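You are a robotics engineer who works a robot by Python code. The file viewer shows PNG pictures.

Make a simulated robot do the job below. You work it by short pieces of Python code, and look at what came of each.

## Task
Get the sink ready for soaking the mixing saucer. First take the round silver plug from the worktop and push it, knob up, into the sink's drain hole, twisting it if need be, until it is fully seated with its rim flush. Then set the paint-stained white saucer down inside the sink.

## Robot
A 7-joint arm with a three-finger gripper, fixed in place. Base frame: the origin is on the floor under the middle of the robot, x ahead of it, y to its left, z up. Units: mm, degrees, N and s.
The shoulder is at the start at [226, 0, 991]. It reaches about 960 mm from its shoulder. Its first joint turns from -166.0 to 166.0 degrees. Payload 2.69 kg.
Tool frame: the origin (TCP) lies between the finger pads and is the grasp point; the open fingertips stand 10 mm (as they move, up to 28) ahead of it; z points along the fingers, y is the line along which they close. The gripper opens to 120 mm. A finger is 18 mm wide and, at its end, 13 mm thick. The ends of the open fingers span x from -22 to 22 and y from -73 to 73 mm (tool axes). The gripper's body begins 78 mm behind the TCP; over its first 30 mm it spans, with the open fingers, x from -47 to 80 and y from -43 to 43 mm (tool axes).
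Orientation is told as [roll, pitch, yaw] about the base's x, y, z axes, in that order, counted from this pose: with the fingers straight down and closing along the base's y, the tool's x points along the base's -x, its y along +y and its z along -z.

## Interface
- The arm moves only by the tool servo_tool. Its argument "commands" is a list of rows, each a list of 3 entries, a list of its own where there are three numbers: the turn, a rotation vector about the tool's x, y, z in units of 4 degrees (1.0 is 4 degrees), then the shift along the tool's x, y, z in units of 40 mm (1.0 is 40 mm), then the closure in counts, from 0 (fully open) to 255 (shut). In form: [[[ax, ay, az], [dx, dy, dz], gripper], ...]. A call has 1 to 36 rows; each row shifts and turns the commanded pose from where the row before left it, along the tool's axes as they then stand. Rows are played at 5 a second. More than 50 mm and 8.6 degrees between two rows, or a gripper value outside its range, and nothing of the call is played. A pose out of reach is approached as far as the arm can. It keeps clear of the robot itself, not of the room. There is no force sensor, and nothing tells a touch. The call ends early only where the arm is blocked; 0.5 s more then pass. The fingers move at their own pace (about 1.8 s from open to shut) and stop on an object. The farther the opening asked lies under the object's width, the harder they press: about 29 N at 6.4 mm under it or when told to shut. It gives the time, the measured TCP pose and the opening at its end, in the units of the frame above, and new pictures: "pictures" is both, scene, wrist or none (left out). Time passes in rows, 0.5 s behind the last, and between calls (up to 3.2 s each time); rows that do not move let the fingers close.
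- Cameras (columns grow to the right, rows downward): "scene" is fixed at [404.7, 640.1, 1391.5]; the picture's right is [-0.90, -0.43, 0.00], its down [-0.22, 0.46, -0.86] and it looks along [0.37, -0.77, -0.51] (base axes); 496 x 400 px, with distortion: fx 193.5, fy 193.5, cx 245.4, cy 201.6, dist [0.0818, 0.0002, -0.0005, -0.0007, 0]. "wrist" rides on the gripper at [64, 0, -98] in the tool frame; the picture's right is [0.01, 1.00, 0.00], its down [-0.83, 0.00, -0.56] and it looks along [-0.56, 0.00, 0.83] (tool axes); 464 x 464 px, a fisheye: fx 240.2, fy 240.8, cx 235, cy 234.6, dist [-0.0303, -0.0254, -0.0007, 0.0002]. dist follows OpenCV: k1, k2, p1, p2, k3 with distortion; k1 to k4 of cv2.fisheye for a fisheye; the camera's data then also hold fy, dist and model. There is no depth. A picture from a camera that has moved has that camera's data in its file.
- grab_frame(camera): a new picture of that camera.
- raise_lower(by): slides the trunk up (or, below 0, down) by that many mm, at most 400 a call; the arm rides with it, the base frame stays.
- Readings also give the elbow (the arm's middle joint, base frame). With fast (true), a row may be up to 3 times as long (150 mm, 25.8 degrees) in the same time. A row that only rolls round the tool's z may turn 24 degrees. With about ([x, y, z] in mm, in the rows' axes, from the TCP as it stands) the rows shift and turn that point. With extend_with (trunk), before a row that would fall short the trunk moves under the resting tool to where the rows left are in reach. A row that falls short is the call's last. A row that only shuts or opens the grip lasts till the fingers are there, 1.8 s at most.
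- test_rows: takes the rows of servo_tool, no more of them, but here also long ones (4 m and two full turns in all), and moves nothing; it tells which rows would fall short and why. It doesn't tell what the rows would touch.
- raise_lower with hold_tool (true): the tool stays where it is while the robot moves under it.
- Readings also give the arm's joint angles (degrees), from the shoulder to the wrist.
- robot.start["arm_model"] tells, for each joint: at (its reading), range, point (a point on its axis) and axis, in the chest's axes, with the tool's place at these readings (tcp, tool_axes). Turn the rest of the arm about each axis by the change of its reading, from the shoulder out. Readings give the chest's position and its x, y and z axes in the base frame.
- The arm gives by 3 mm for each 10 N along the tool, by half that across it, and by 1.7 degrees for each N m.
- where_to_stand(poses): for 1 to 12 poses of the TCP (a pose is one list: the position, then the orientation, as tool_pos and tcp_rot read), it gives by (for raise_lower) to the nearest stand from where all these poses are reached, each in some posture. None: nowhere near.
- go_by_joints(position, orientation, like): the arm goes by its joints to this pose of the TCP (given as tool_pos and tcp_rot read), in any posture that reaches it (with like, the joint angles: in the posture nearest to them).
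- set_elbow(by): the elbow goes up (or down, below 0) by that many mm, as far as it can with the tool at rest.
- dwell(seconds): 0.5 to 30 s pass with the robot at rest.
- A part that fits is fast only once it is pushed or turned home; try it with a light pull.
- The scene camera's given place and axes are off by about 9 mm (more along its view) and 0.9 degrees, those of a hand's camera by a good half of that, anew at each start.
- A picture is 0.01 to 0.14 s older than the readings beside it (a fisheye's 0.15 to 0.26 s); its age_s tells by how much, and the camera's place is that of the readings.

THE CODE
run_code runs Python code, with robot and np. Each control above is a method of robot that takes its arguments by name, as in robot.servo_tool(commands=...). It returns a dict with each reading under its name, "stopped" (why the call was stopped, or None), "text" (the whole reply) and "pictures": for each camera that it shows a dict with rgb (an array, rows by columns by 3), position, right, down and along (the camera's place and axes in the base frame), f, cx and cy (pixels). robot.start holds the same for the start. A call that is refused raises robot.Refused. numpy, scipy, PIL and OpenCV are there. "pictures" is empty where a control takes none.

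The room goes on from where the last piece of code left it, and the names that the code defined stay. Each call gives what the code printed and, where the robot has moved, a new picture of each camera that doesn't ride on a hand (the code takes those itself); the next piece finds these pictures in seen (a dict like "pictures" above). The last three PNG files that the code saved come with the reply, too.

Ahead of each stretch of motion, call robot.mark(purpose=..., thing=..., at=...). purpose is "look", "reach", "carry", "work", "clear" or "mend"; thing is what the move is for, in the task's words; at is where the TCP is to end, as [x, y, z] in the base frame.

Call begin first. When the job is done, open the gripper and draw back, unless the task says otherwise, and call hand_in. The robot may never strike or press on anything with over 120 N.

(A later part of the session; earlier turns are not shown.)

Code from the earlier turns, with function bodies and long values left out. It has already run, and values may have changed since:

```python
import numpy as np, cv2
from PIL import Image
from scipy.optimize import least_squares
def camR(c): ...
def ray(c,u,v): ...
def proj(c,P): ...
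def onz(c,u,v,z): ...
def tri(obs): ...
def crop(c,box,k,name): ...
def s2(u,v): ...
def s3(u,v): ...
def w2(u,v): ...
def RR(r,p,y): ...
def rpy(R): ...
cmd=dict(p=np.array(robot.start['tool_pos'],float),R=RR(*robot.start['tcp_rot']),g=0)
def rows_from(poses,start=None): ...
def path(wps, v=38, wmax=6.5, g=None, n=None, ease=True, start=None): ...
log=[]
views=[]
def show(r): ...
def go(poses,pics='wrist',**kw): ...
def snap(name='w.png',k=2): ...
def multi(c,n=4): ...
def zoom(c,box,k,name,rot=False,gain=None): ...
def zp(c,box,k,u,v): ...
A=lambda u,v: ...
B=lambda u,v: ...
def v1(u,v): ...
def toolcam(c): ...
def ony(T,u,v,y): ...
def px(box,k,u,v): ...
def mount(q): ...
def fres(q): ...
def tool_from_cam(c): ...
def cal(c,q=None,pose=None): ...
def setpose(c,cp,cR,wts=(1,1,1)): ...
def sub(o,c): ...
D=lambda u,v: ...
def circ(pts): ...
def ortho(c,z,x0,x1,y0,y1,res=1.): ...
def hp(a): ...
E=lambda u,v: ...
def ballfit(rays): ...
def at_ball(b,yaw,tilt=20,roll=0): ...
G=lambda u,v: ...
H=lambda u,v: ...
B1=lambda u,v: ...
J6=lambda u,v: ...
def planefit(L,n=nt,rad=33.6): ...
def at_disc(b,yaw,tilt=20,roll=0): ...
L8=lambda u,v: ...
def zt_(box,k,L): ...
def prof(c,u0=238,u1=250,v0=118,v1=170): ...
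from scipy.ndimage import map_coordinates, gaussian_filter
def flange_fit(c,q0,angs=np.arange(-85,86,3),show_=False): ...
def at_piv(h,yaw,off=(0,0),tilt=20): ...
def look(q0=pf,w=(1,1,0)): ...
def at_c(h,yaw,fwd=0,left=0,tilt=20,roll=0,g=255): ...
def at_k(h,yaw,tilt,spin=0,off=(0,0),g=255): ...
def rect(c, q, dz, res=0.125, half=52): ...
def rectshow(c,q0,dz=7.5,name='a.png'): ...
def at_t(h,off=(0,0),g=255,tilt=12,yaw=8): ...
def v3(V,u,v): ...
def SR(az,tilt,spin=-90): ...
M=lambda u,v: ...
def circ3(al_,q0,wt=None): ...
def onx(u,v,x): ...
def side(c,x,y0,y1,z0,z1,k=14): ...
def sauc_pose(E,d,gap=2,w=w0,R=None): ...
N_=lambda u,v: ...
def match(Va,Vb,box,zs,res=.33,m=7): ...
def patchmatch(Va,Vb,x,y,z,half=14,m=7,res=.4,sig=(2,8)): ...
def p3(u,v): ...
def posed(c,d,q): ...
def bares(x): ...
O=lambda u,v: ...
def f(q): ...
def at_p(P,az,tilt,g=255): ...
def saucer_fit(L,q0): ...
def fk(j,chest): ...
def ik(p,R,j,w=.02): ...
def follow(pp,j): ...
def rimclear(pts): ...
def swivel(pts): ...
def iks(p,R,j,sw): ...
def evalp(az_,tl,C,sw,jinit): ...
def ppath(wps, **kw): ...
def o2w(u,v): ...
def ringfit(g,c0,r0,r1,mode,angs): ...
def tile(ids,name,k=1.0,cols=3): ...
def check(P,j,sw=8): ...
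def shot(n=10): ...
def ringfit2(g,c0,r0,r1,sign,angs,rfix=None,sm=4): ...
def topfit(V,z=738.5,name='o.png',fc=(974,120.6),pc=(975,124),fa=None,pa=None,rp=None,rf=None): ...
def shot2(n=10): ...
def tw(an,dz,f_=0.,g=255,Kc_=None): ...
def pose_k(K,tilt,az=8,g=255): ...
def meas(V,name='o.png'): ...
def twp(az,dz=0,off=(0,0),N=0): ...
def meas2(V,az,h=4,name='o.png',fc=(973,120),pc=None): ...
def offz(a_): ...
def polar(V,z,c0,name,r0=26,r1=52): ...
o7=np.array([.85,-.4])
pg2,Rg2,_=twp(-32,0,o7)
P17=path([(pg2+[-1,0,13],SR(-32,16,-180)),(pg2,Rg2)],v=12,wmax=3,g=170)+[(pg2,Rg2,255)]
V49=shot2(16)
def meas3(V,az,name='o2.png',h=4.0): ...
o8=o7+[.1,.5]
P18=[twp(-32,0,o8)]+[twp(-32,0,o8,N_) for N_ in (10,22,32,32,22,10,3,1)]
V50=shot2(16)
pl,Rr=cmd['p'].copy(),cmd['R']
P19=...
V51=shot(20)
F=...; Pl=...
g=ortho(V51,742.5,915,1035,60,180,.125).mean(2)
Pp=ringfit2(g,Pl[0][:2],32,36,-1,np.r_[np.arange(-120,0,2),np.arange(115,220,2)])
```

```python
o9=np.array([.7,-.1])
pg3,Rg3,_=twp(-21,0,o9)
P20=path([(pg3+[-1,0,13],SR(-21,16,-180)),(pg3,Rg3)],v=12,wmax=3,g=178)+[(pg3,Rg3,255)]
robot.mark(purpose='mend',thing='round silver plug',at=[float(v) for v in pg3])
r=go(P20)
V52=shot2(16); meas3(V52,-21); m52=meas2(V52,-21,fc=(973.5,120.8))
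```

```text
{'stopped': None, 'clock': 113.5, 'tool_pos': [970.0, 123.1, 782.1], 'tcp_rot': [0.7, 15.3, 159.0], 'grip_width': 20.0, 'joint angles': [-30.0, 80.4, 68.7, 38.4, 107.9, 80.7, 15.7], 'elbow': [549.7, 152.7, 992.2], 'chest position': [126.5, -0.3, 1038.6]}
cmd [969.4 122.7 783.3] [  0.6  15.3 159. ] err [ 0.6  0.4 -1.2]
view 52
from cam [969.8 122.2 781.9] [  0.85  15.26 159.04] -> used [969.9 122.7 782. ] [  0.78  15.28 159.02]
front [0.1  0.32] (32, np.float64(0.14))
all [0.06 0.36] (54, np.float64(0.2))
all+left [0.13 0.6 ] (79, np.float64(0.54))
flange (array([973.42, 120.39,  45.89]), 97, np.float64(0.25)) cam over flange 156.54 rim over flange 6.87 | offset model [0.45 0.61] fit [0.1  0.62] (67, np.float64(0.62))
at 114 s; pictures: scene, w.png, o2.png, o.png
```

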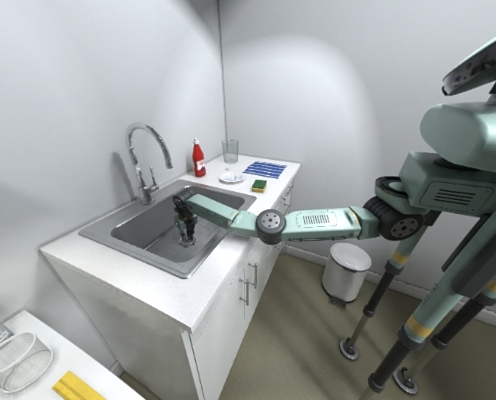

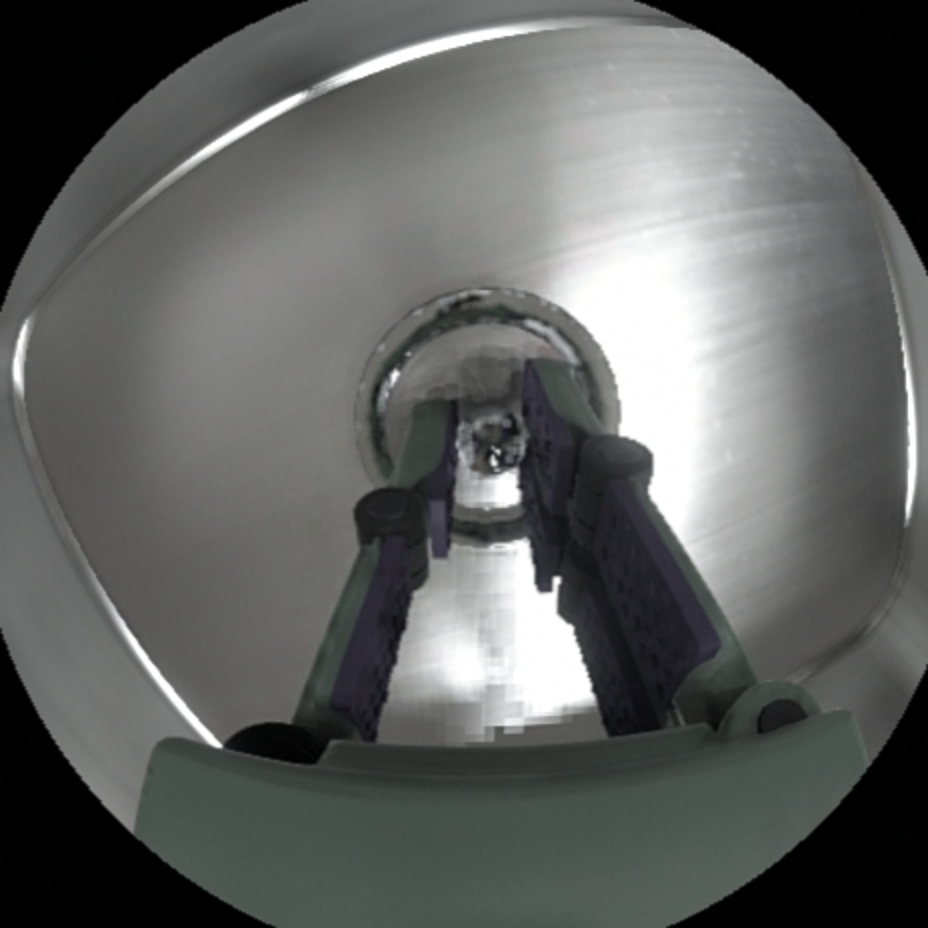

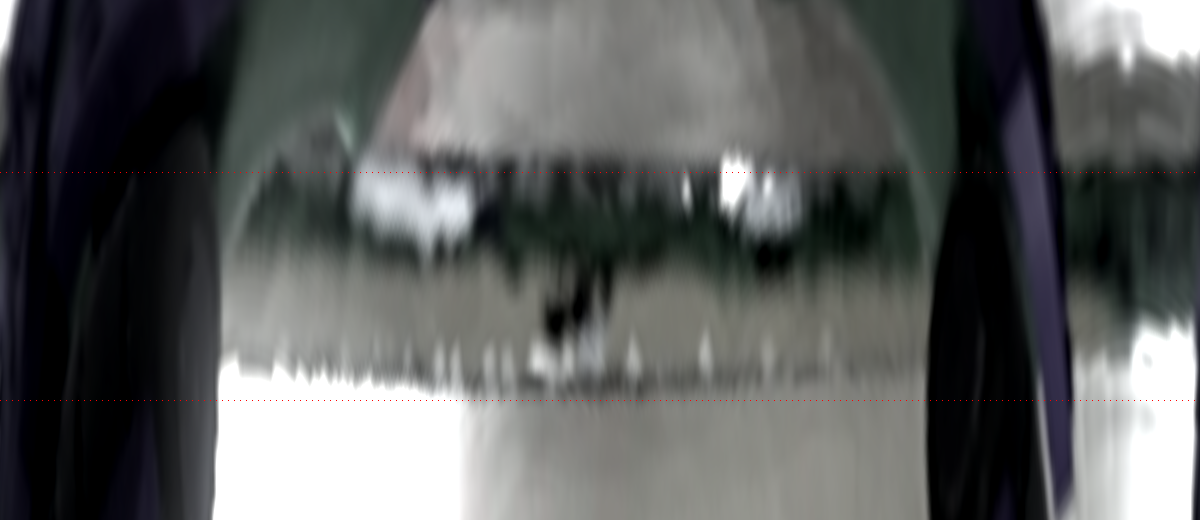

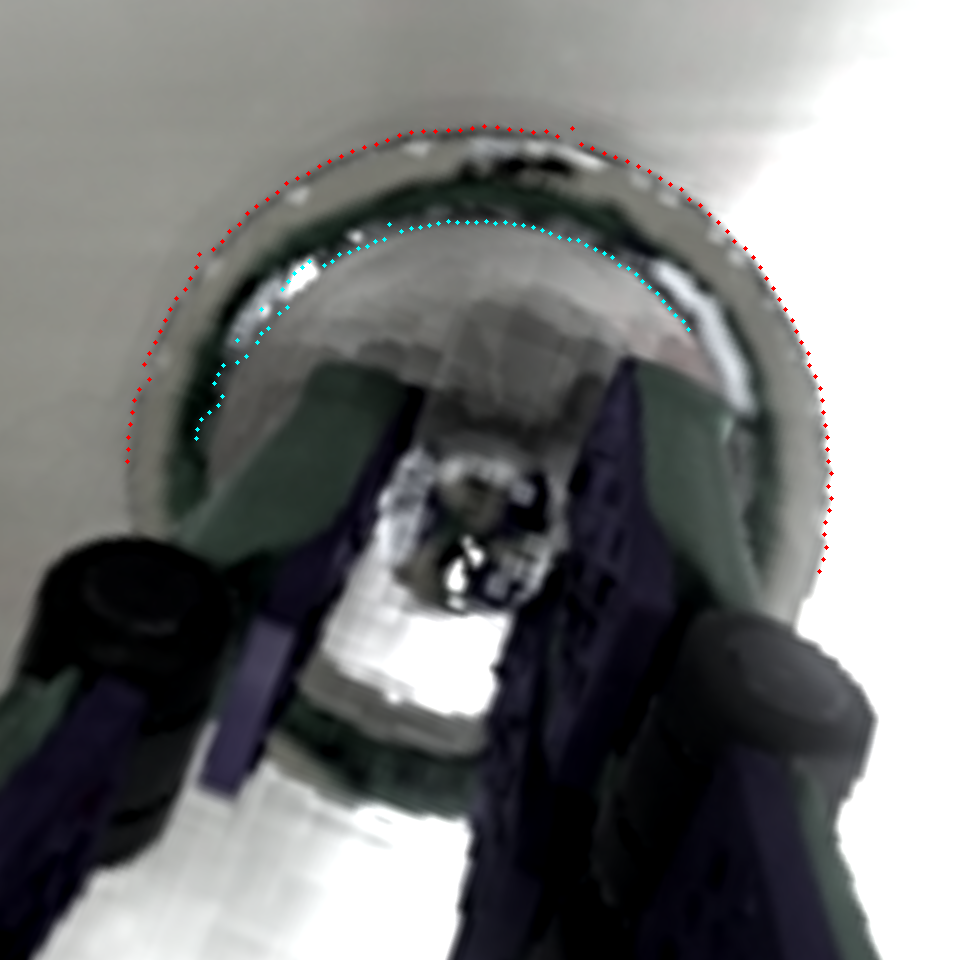

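```python
pl,Rr=cmd['p'].copy(),cmd['R']
P21=[(pl,Rr,172),(pl+[0,0,4],Rr,170),(pl+[-1,0,13],SR(-20,16,-180),170),(pl+[-4,-1,25],SR(-16,17.5,-180),170),(pl+[-9,-4,37],SR(-10,19.5,-180),170)]
robot.mark(purpose='clear',thing='round silver plug',at=[float(v) for v in P21[-1][0]])
r=go(P21)
V53=shot(20)
F,Pl=topfit(V53,fc=(974,120.3),pc=(973.8,120.5),fa=np.r_[np.arange(-76,66,2),np.arange(144,216,2)],pa=np.r_[np.arange(-110,70,2),np.arange(125,230,2)])
g=ortho(V53,742.5,915,1035,60,180,.125).mean(2)
Pp=ringfit2(g,Pl[0][:2],32,36,-1,np.r_[np.arange(-110,70,2),np.arange(125,230,2)]); print(Pp[:3],'true offset',(Pp[0]-F[0])[:2])
print(V53['position'])
zoom(views[32],(0,0,464,464),2,'v32.png')
```

```text
{'stopped': None, 'clock': 115.9, 'tool_pos': [959.1, 117.6, 818.1], 'tcp_rot': [0.2, 19.3, 170.1], 'grip_width': 39.9, 'joint angles': [-37.2, 79.9, 69.5, 55.5, 111.7, 81.4, -4.7], 'elbow': [528.7, 189.2, 989.2], 'chest position': [126.5, -0.3, 1038.6]}
cmd [960.4 118.7 820.3] [ -0.   19.5 170. ] err [-1.3 -1.1 -2.2]
view 53
from cam [961.  116.6 818.2] [  0.21  19.24 170.19] -> used [960.2 117.6 818.9] [1.400e-01 1.935e+01 1.701e+02]
flange (array([974.33, 120.93,  45.68]), 107, np.float64(0.57)) plug (array([973.85, 121.49,  34.4 ]), 143, np.float64(0.54)) off [-0.48  0.56]
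(array([974.28, 121.46,  33.71]), 143, np.float64(0.43)) true offset [-0.05  0.53]
[994.19821708 118.49578901 934.26622583]
at 116 s; pictures: scene, w.png, o.png, v32.png
```

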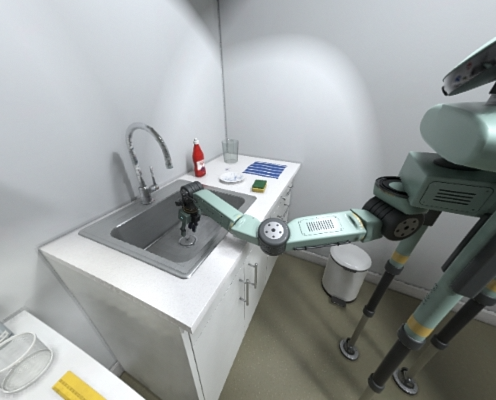

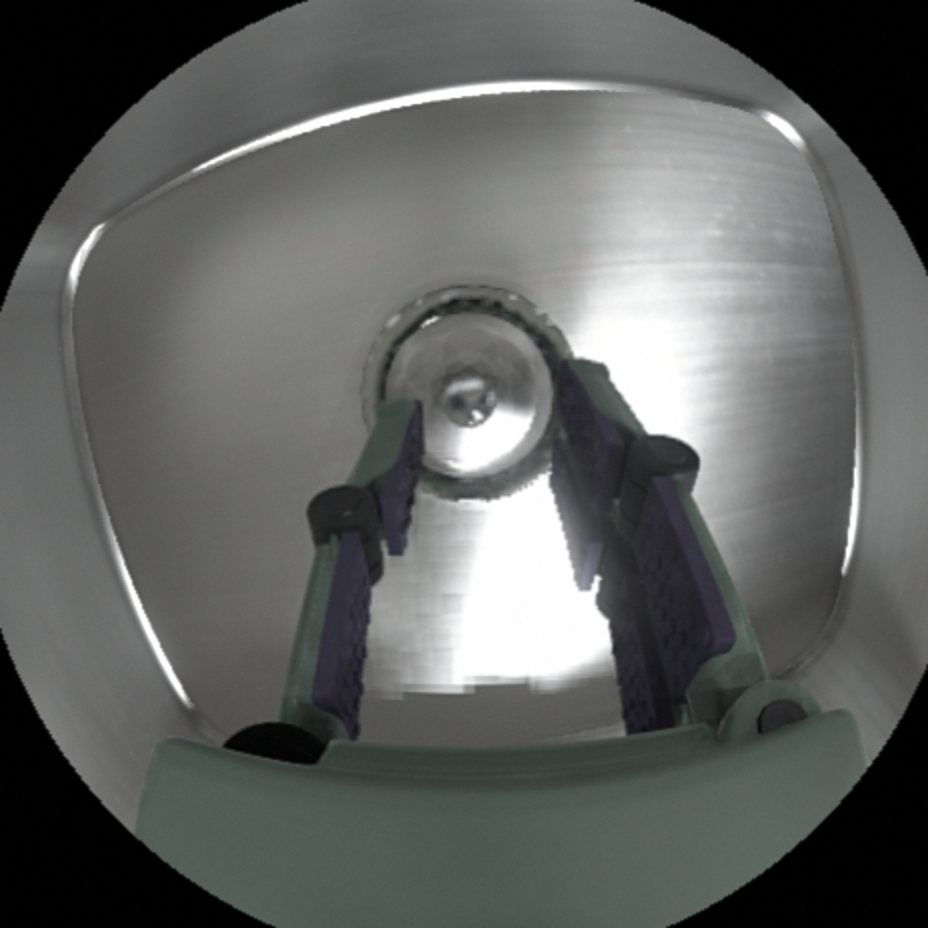

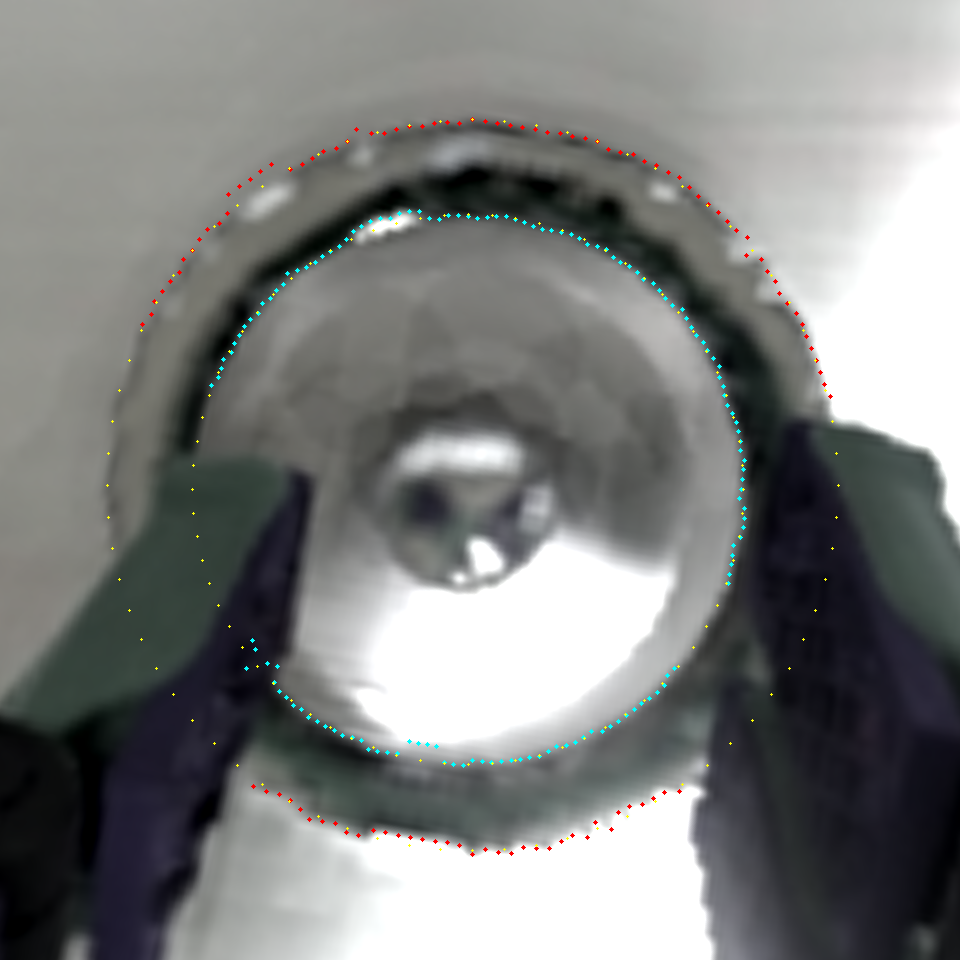

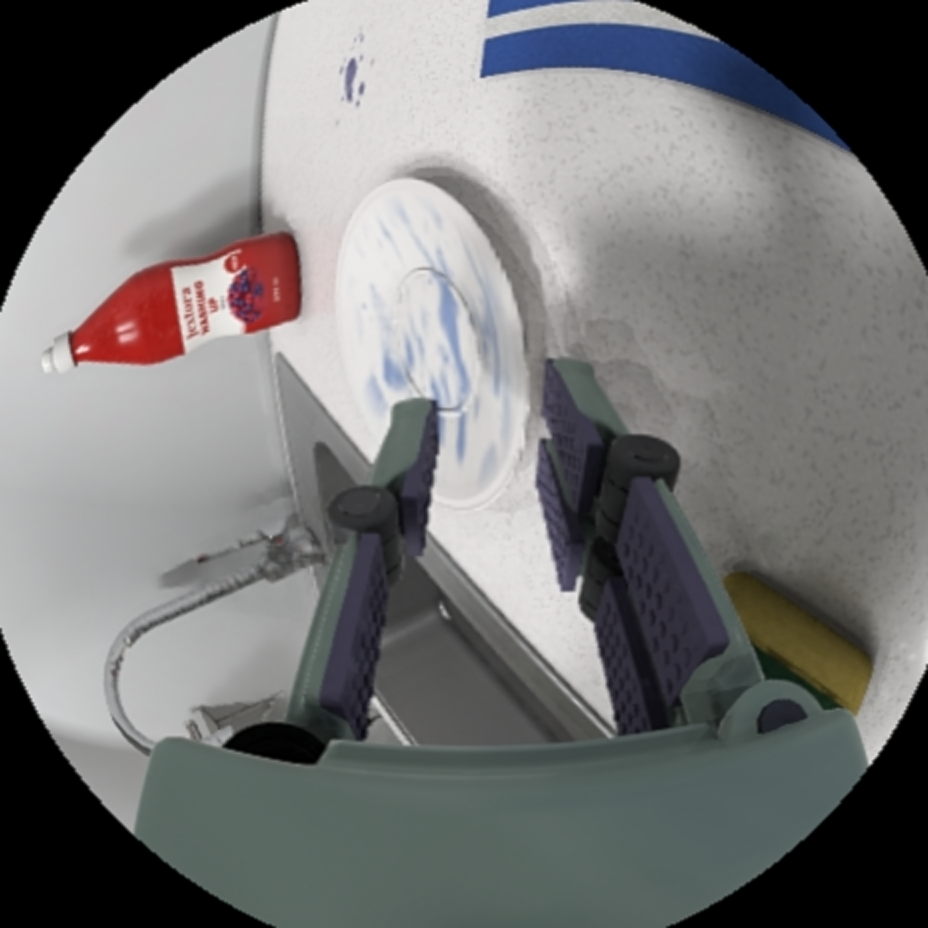

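```python
V32=cal(views[32]); print(views[32]['p'],rpy(views[32]['R']))
o=ortho(V32,929,840,1050,-380,-170,.2)
im=np.clip((o-120)*2.2,0,255).astype(np.uint8).copy()
for xx in range(840,1051,20): cv2.line(im,(0,int((1050-xx)/.2)),(12,int((1050-xx)/.2)),(255,0,0),1); cv2.putText(im,str(xx),(14,int((1050-xx)/.2)+4),0,.4,(255,0,0))
for yy in range(-380,-169,20): cv2.line(im,(int((-170-yy)/.2),0),(int((-170-yy)/.2),12),(255,0,0),1); cv2.putText(im,str(yy),(int((-170-yy)/.2)-15,24),0,.4,(255,0,0))
Image.fromarray(im).save('o.png')
zoom(views[32],(155,75,285,265),6,'z.png',gain=(130,250))
zoom(views[27],(0,0,464,464),2,'v27.png')
print(views[27]['p'],rpy(views[27]['R']),views[28].get('p'))
```

```text
[ 838.75498943 -297.12962994  969.78934341] [-5.19141878e+01 -8.85471780e-02  9.99273116e+01]
[ 781.79020759 -573.74278409  948.14727742] [-41.86160444   0.17286671  45.07691445] [ 783.83730112 -574.60182082  947.44676244]
at 116 s; pictures: o.png, z.png, v27.png
```

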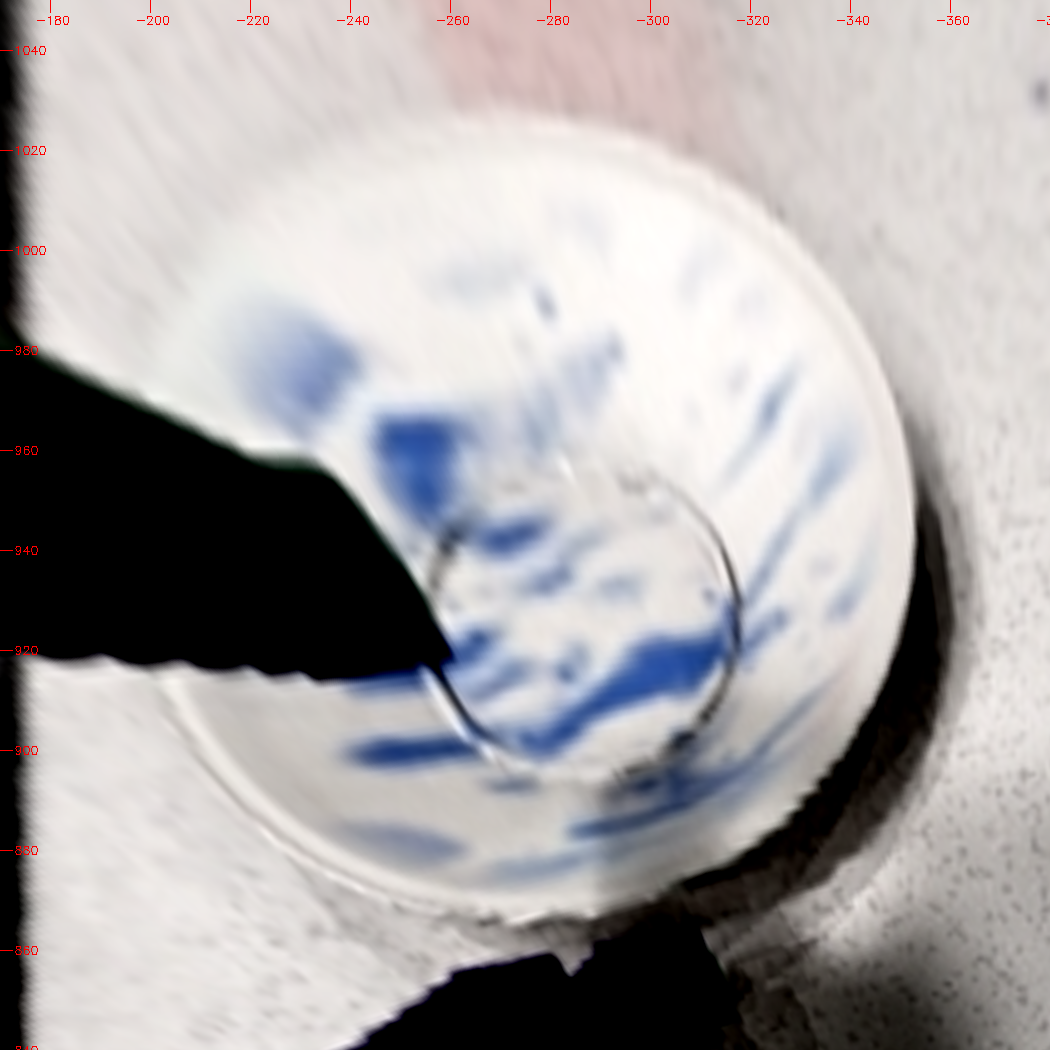

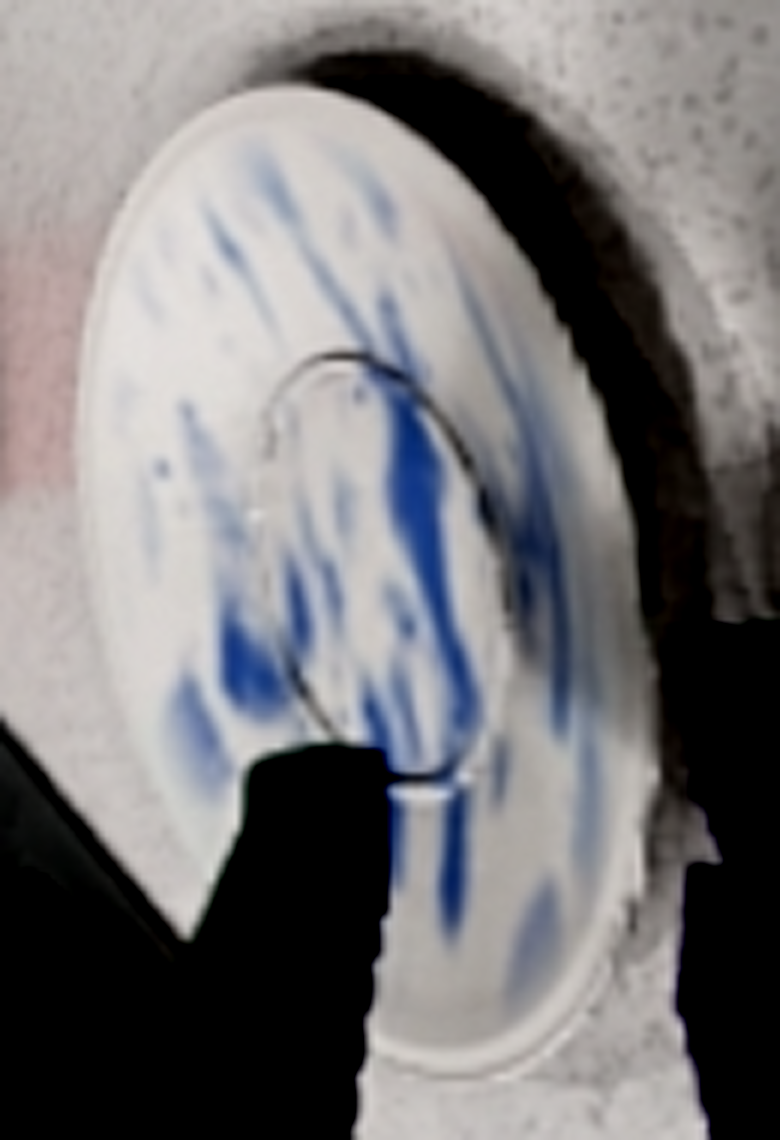

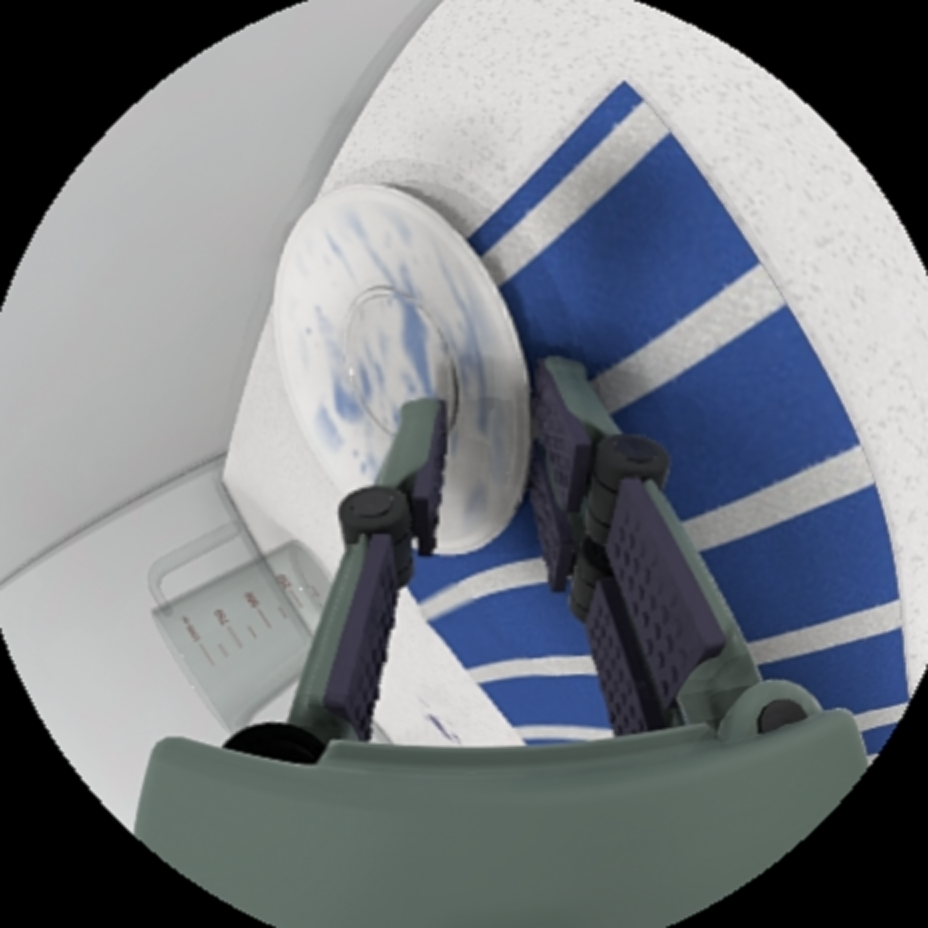

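```python
Z=np.array([(290,86),(400,125),(500,220),(580,345),(635,520),(657,680),(657,780),(640,880),(590,990),(520,1060),(450,1077),(375,1055),(200,120),(130,205),(85,340),(76,460),(90,590)],float)
UV=np.array([155,75])+(Z+.5)/6-.5
def hfit(V,UV,q0,R_=75.9):
    th=np.linspace(0,2*np.pi,3000)
    def f(q):
        uv=proj(V,np.c_[q[0]+R_*np.cos(th),q[1]+R_*np.sin(th),np.full(th.size,q[2])]); return np.array([np.min(np.hypot(*(uv-p_).T)) for p_ in UV])
    s_=least_squares(f,q0,diff_step=1e-4); return s_.x,s_.fun
S32,fr=hfit(V32,UV,[943,-277,929]); print(S32,fr.round(1))
# the earlier good grasp, in tool axes
c=views[27]; V27=cal(c)
UV27=np.array([(360,183),(410,190),(470,237),(505,295),(525,360),(531,420),(524,480),(500,535),(450,555),(300,215),(277,270),(275,320),(290,385),(320,450)],float)/2-.25
S27,fr=hfit(V27,UV27,[845,-510,931]); print(S27,fr.round(1))
u_=np.array([np.cos(np.radians(45)),np.sin(np.radians(45)),0]); E27=S27-75.9*u_; print('E27 tool',c['R'].T@(E27-c['p']),'centre tool',c['R'].T@(S27-c['p']))
c=views[28]; print('E at grasp',c['R'].T@(E27-c['p']))
```

```text
[ 938.44591176 -277.94465873  933.08950226] [0.1 0.4 0.1 1.  0.5 0.4 0.5 0.1 1.  0.7 0.  0.2 1.  0.7 0.5 1.2 1.6]
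[ 701.3331488  -499.08910508 1040.00915345] [ 7.3  2.9  4.3 11.5 18.8 24.3  9.1 20.6  5.   9.8  5.   3.9 17.3 31.9]
E27 tool [  80.13309375   20.6235047  -141.49986073] centre tool [   4.23350759   20.39480474 -141.60241425]
E at grasp [  80.97272498   19.92545215 -143.64733992]
at 116 s; pictures: none, as the robot has not moved
```

```python
c=views[27]
S27,fr=hfit(V27,UV27,[848,-640,931]); print(S27,fr.round(1))
u_=np.array([np.cos(np.radians(-45)),np.sin(np.radians(-45)),0]); E27=S27-75.9*u_; print('E27 tool',c['R'].T@(E27-c['p']),'centre tool',c['R'].T@(S27-c['p']))
c=views[28]; print('E at grasp',c['R'].T@(E27-c['p']))
for i in (25,26,27,28,29): print(i,views[i]['p'].round(1))
# rim fit with a free tilt
def tfit(V,UV,q0,R_=75.9):
    th=np.linspace(0,2*np.pi,3000)
    def f(q):
        X=R_*np.cos(th);Y=R_*np.sin(th)
        uv=proj(V,np.c_[q[0]+X,q[1]+Y,q[2]+X*(q[3]-1)+Y*(q[4]-1)]); return np.array([np.min(np.hypot(*(uv-p_).T)) for p_ in UV])
    s_=least_squares(f,[*q0,1,1],diff_step=1e-4,x_scale=[1,1,1,.01,.01]); return s_.x[:3].round(1),np.degrees(s_.x[3:]-1).round(1),s_.fun.round(1)
print(tfit(V32,UV,S32)); print(tfit(V27,UV27,S27))
zoom(views[26],(0,0,464,464),2,'v26.png'); zoom(views[28],(0,0,464,464),2,'v28.png')
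```

```text
[ 839.03006449 -628.60779801  926.66409831] [1.8 0.  1.3 1.1 0.1 1.1 1.5 1.  0.6 0.5 1.2 0.9 0.7 1.6]
E27 tool [-1.73955102 11.82141119 18.24644608] centre tool [ -1.63766257 -44.70553423  68.89725122]
E at grasp [-0.87413025 13.07288724 16.20766937]
25 [ 722.3 -478.1 1029.7]
26 [ 767.5 -559.2  970.7]
27 [ 781.8 -573.7  948.1]
28 [ 783.8 -574.6  947.4]
29 [ 770.6 -560.6 1012.9]
(array([ 939.8, -277. ,  932.6]), array([0.8, 1. ]), array([0.7, 0.2, 0.5, 0.3, 0.2, 0.1, 0.3, 0.2, 0.4, 0.1, 0.2, 0.2, 0.1,
       0.5, 0.1, 0.2, 0.3]))
(array([ 839. , -628.6,  926.7]), array([0., 0.]), array([1.8, 0. , 1.3, 1.1, 0.1, 1.1, 1.5, 1. , 0.6, 0.5, 1.2, 0.9, 0.7,
       1.6]))
at 116 s; pictures: v26.png, v28.png
```

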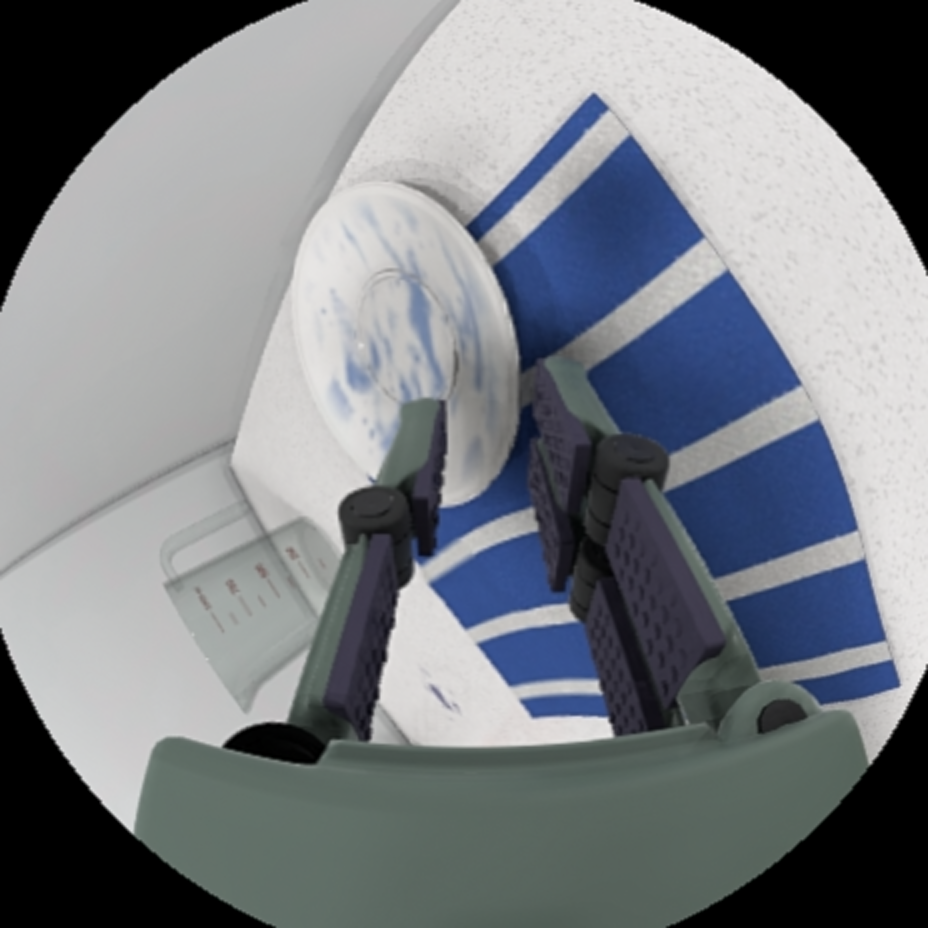

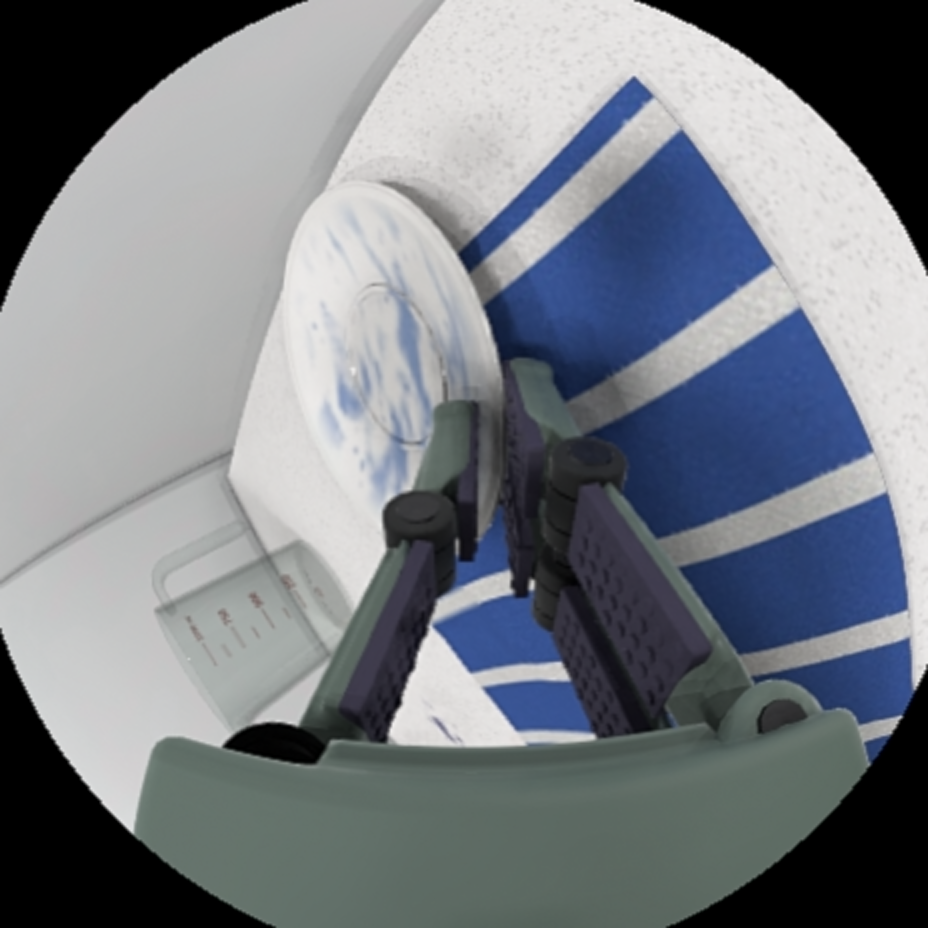

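```python
def rimfit(V,q0,name=None,R_=75.9,free_tilt=True,its=3,win=3.5):
    img=V.get('avg',V['rgb']).astype(np.float32); g=gaussian_filter(img.mean(2),.6); q=np.r_[q0,0,0][:5].astype(float)
    def circ_(q,th):
        X=R_*np.cos(th);Y=R_*np.sin(th); return proj(V,np.c_[q[0]+X,q[1]+Y,q[2]+X*q[3]+Y*q[4]])
    th=np.radians(np.arange(0,360,3.))
    for it in range(its):
        uv=circ_(q,th); tn=circ_(q,th+.01)-uv; tn/=np.linalg.norm(tn,axis=1)[:,None]; nn=np.c_[tn[:,1],-tn[:,0]]
        nn*=np.sign(((uv-uv.mean(0))*nn).sum(1))[:,None]
        ss=np.arange(-win,win+.01,.1); E=[];I=[]
        for i in range(len(th)):
            pp=uv[i]+ss[:,None]*nn[i]; pr=map_coordinates(g,[pp[:,1],pp[:,0]],order=3,prefilter=False); d_=np.gradient(pr)/.1; k_=np.argmin(d_)
            if 2<k_<len(ss)-3 and d_[k_]<-2.0 and pr[:k_].min()>150: E.append(pp[k_]); I.append(i)
        E=np.array(E); I=np.array(I)
        f=lambda q:np.r_[((circ_(q,th[I])-E)*nn[I]).sum(1),q[3:]*(5 if free_tilt else 1e4)]
        s_=least_squares(f,q,loss='soft_l1',f_scale=.4,x_scale=[1,1,1,.01,.01]); q=s_.x
    if name:
        k=4; im=cv2.resize(np.clip((img[60:310,110:300]-110)*2,0,255).astype(np.uint8),None,fx=k,fy=k,interpolation=cv2.INTER_CUBIC)
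        for p_ in E: cv2.circle(im,(int((p_[0]-110+.5)*k),int((p_[1]-60+.5)*k)),2,(255,0,0),-1)
        for p_ in circ_(q,th): cv2.circle(im,(int((p_[0]-110+.5)*k),int((p_[1]-60+.5)*k)),1,(0,200,0),-1)
        Image.fromarray(im).save(name)
    print(q[:3].round(1),np.degrees(q[3:]).round(1),len(E),s_.fun.std().round(2)); return q
V26=cal(views[26])
for ft in (True,False):
    q26=rimfit(V26,[839,-628.6,928],'r26.png',free_tilt=ft); q27=rimfit(V27,[839,-628.6,927],'r27.png',free_tilt=ft); q32=rimfit(V32,S32,'r32.png',free_tilt=ft)
```

```text
[ 841.8 -630.8  926.1] [ 1.4 -1. ] 72 0.42
[ 841.1 -628.3  926.6] [ 1.  -0.8] 69 0.64
[ 940.5 -277.4  932.5] [0.9 0.6] 99 0.6
[ 838.5 -628.1  929.7] [ 0. -0.] 69 0.71
[ 839.3 -627.1  928.6] [ 0. -0.] 68 0.81
[ 938.9 -278.3  933.4] [0. 0.] 101 0.83
at 116 s; pictures: r26.png, r27.png, r32.png
```

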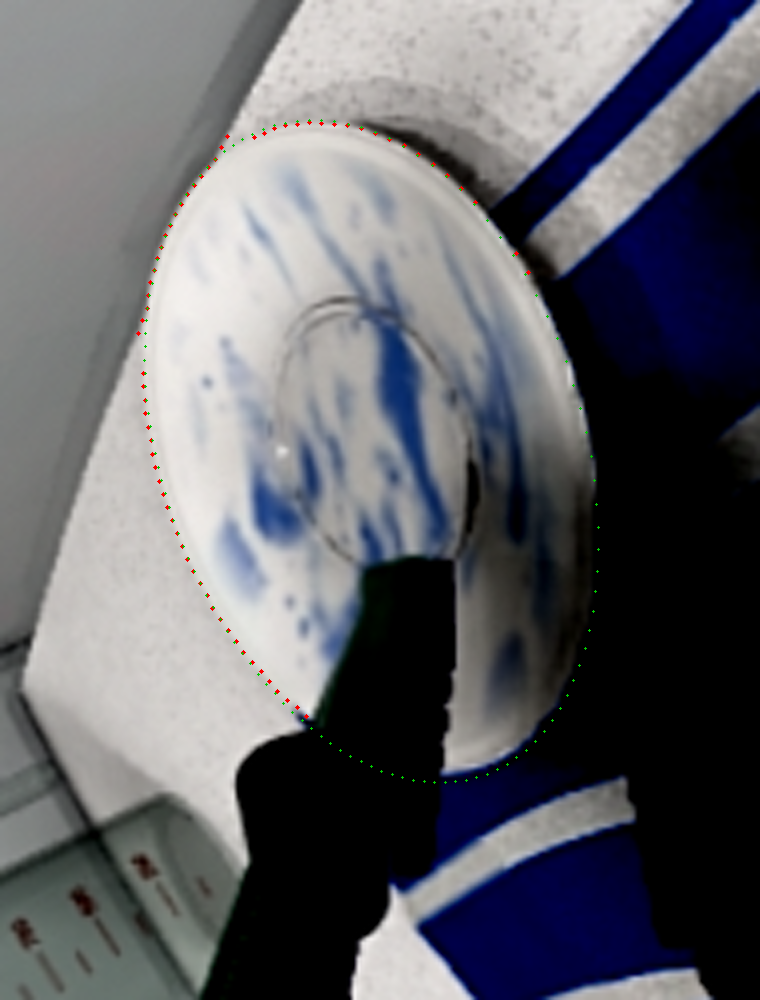

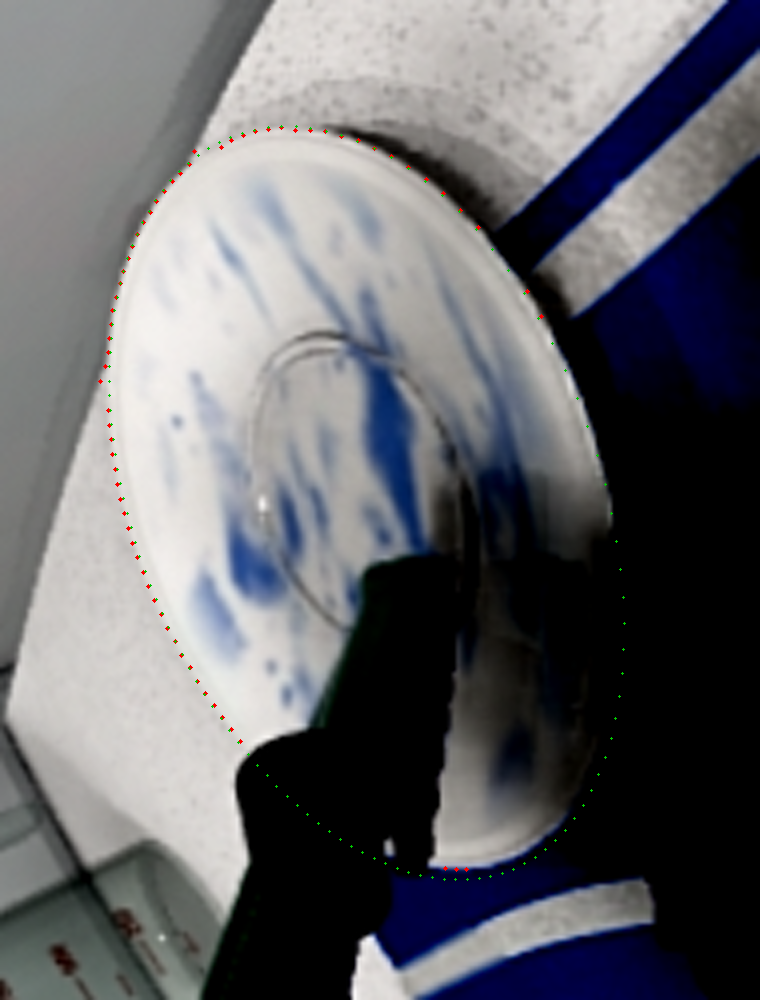

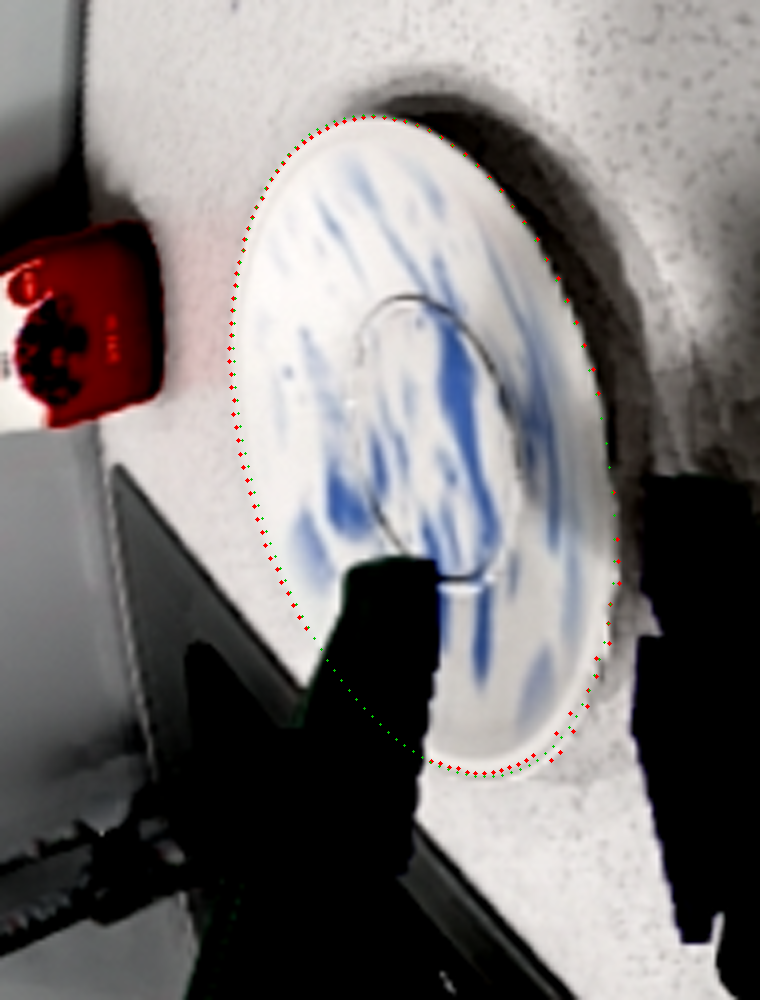

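```python
c26,c27,c28=views[26],views[27],views[28]
C26t=c26['R'].T@(np.array([841.8,-630.8,926.1])-c26['p']); C27t=c27['R'].T@(np.array([841.1,-628.3,926.6])-c27['p']); print(C26t,C27t)
Rs2=SR(10,42); Sn=np.array([940.5,-277.4,932.5])
ppre=Sn-Rs2@np.array([0,C26t[1],C26t[2]]); print(ppre,'grasp',Sn-Rs2@np.array([0,C27t[1],C27t[2]]))
wps=[((940,85,858),SR(-4,21,-175)),((912,0,935),SR(3,26,-155)),((872,-130,1005),SR(8,35,-120)),((838,-255,1005),SR(10,41,-95)),(ppre,Rs2)]
P22=path(wps,v=40,wmax=7.5,g=200)
print(len(P22))
ch=np.array(log[-1]['chest position'])
check(P22,np.array(log[-1]['joint angles']),0)
t=robot.test_rows(commands=rows_from(P22)); print(t['text'])
```

```text
[ -1.95948398 -47.08560643 102.02064648] [ -3.31748563 -45.59580538  69.77423068]
[ 838.81213737 -295.33031379  976.80969514] grasp [ 861.15171508 -291.3912435   953.84280958]
16
[955. 111. 829.] j [-40.  91.  89.  59.  93.  71. -10.] rim 133 tap 68 lowest [938.  77. 795.]
[945.  94. 848.] j [-42.  92.  89.  65.  95.  73. -15.] rim 145 tap 73 lowest [928.  60. 814.]
[934.  70. 874.] j [-43.  94.  87.  71.  97.  74. -19.] rim 160 tap 80 lowest [917.  37. 837.]
[925.  43. 899.] j [-42.  96.  86.  76.  99.  76. -19.] rim 176 tap 77 lowest [908.  14. 861.]
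[917.  16. 923.] j [-41.  97.  84.  79. 100.  78. -20.] rim 189 tap 101 lowest [899. -11. 883.]
[908. -11. 943.] j [-40.  98.  83.  82. 102.  80. -19.] rim 199 tap 139 lowest [890. -34. 901.]
[900. -38. 963.] j [-38. 100.  81.  85. 104.  83. -17.] rim 209 tap 178 lowest [880. -56. 920.]
[892. -65. 982.] j [-36. 101.  80.  87. 106.  85. -14.] rim 217 tap 197 lowest [871. -78. 937.]
[883. -93. 997.] j [-34. 101.  79.  89. 108.  87. -11.] rim 221 tap 214 lowest [ 863. -101.  951.]
[ 874. -123. 1005.] j [-31. 102.  78.  90. 110.  89.  -8.] rim 221 tap 238 lowest [ 855. -126.  957.]
[ 864. -156. 1005.] j [-28. 101.  78.  92. 113.  91.  -6.] rim 216 tap 269 lowest [ 845. -154.  957.]
[ 851. -192. 1005.] j [-23. 101.  78.  92. 116.  93.  -3.] rim 211 tap 307 lowest [ 834. -185.  957.]
[ 841. -229. 1005.] j [-18. 101.  79.  92. 118.  95.   0.] rim 206 tap 344 lowest [ 825. -216.  958.]
[ 838. -263. 1004.] j [-14. 100.  80.  90. 121.  96.   4.] rim 202 tap 377 lowest [ 824. -245.  957.]
[ 838. -285.  987.] j [-10.  99.  81.  88. 123.  96.   6.] rim 192 tap 400 lowest [ 825. -266.  941.]
[ 839. -295.  977.] j [ -9.  98.  82.  87. 124.  96.   6.] rim 187 tap 411 lowest [ 826. -275.  931.]
every row is in reach
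at 116 s; pictures: scene
```

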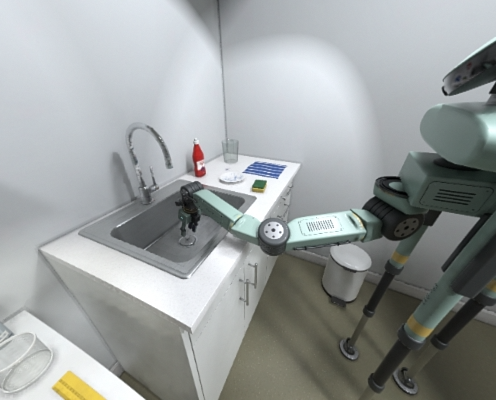

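```python
robot.mark(purpose='reach',thing='paint-stained white saucer',at=[float(v) for v in ppre])
r=go(P22)
V54=shot()
for ft in (True,False): q54=rimfit(V54,[940,-277.5,931],'r54.png',free_tilt=ft)
q54=rimfit(V54,[940,-277.5,931],'r54.png')
c=views[-1]; print('centre in tool',c['R'].T@(q54[:3]-c['p']),'before',C26t)
```

```text
{'stopped': None, 'clock': 120.3, 'tool_pos': [841.0, -295.2, 976.0], 'tcp_rot': [-41.6, -0.1, 100.2], 'grip_width': 26.3, 'joint angles': [-8.7, 101.7, 84.3, 85.6, 120.4, 93.7, 5.6], 'elbow': [582.8, 18.9, 1103.7], 'chest position': [125.4, 0.5, 1028.5]}
cmd [ 838.8 -295.3  976.8] [-42.  -0. 100.] err [ 2.2  0.1 -0.8]
view 54
from cam [ 841.9 -295.1  977. ] [-4.1640e+01  4.0000e-02  1.0011e+02] -> used [ 840.6 -295.2  976.6] [-4.175e+01 -2.000e-02  1.001e+02]
[ 944.6 -275.8  924.5] [1.4 0.8] 92 0.73
[ 941.  -276.6  927.7] [0. 0.] 86 0.73
[ 944.6 -275.8  924.5] [1.4 0.8] 92 0.73
centre in tool [ -0.86957357 -44.26976672 109.31385328] before [ -1.95948398 -47.08560643 102.02064648]
at 120 s; pictures: scene, w.png, r54.png
```

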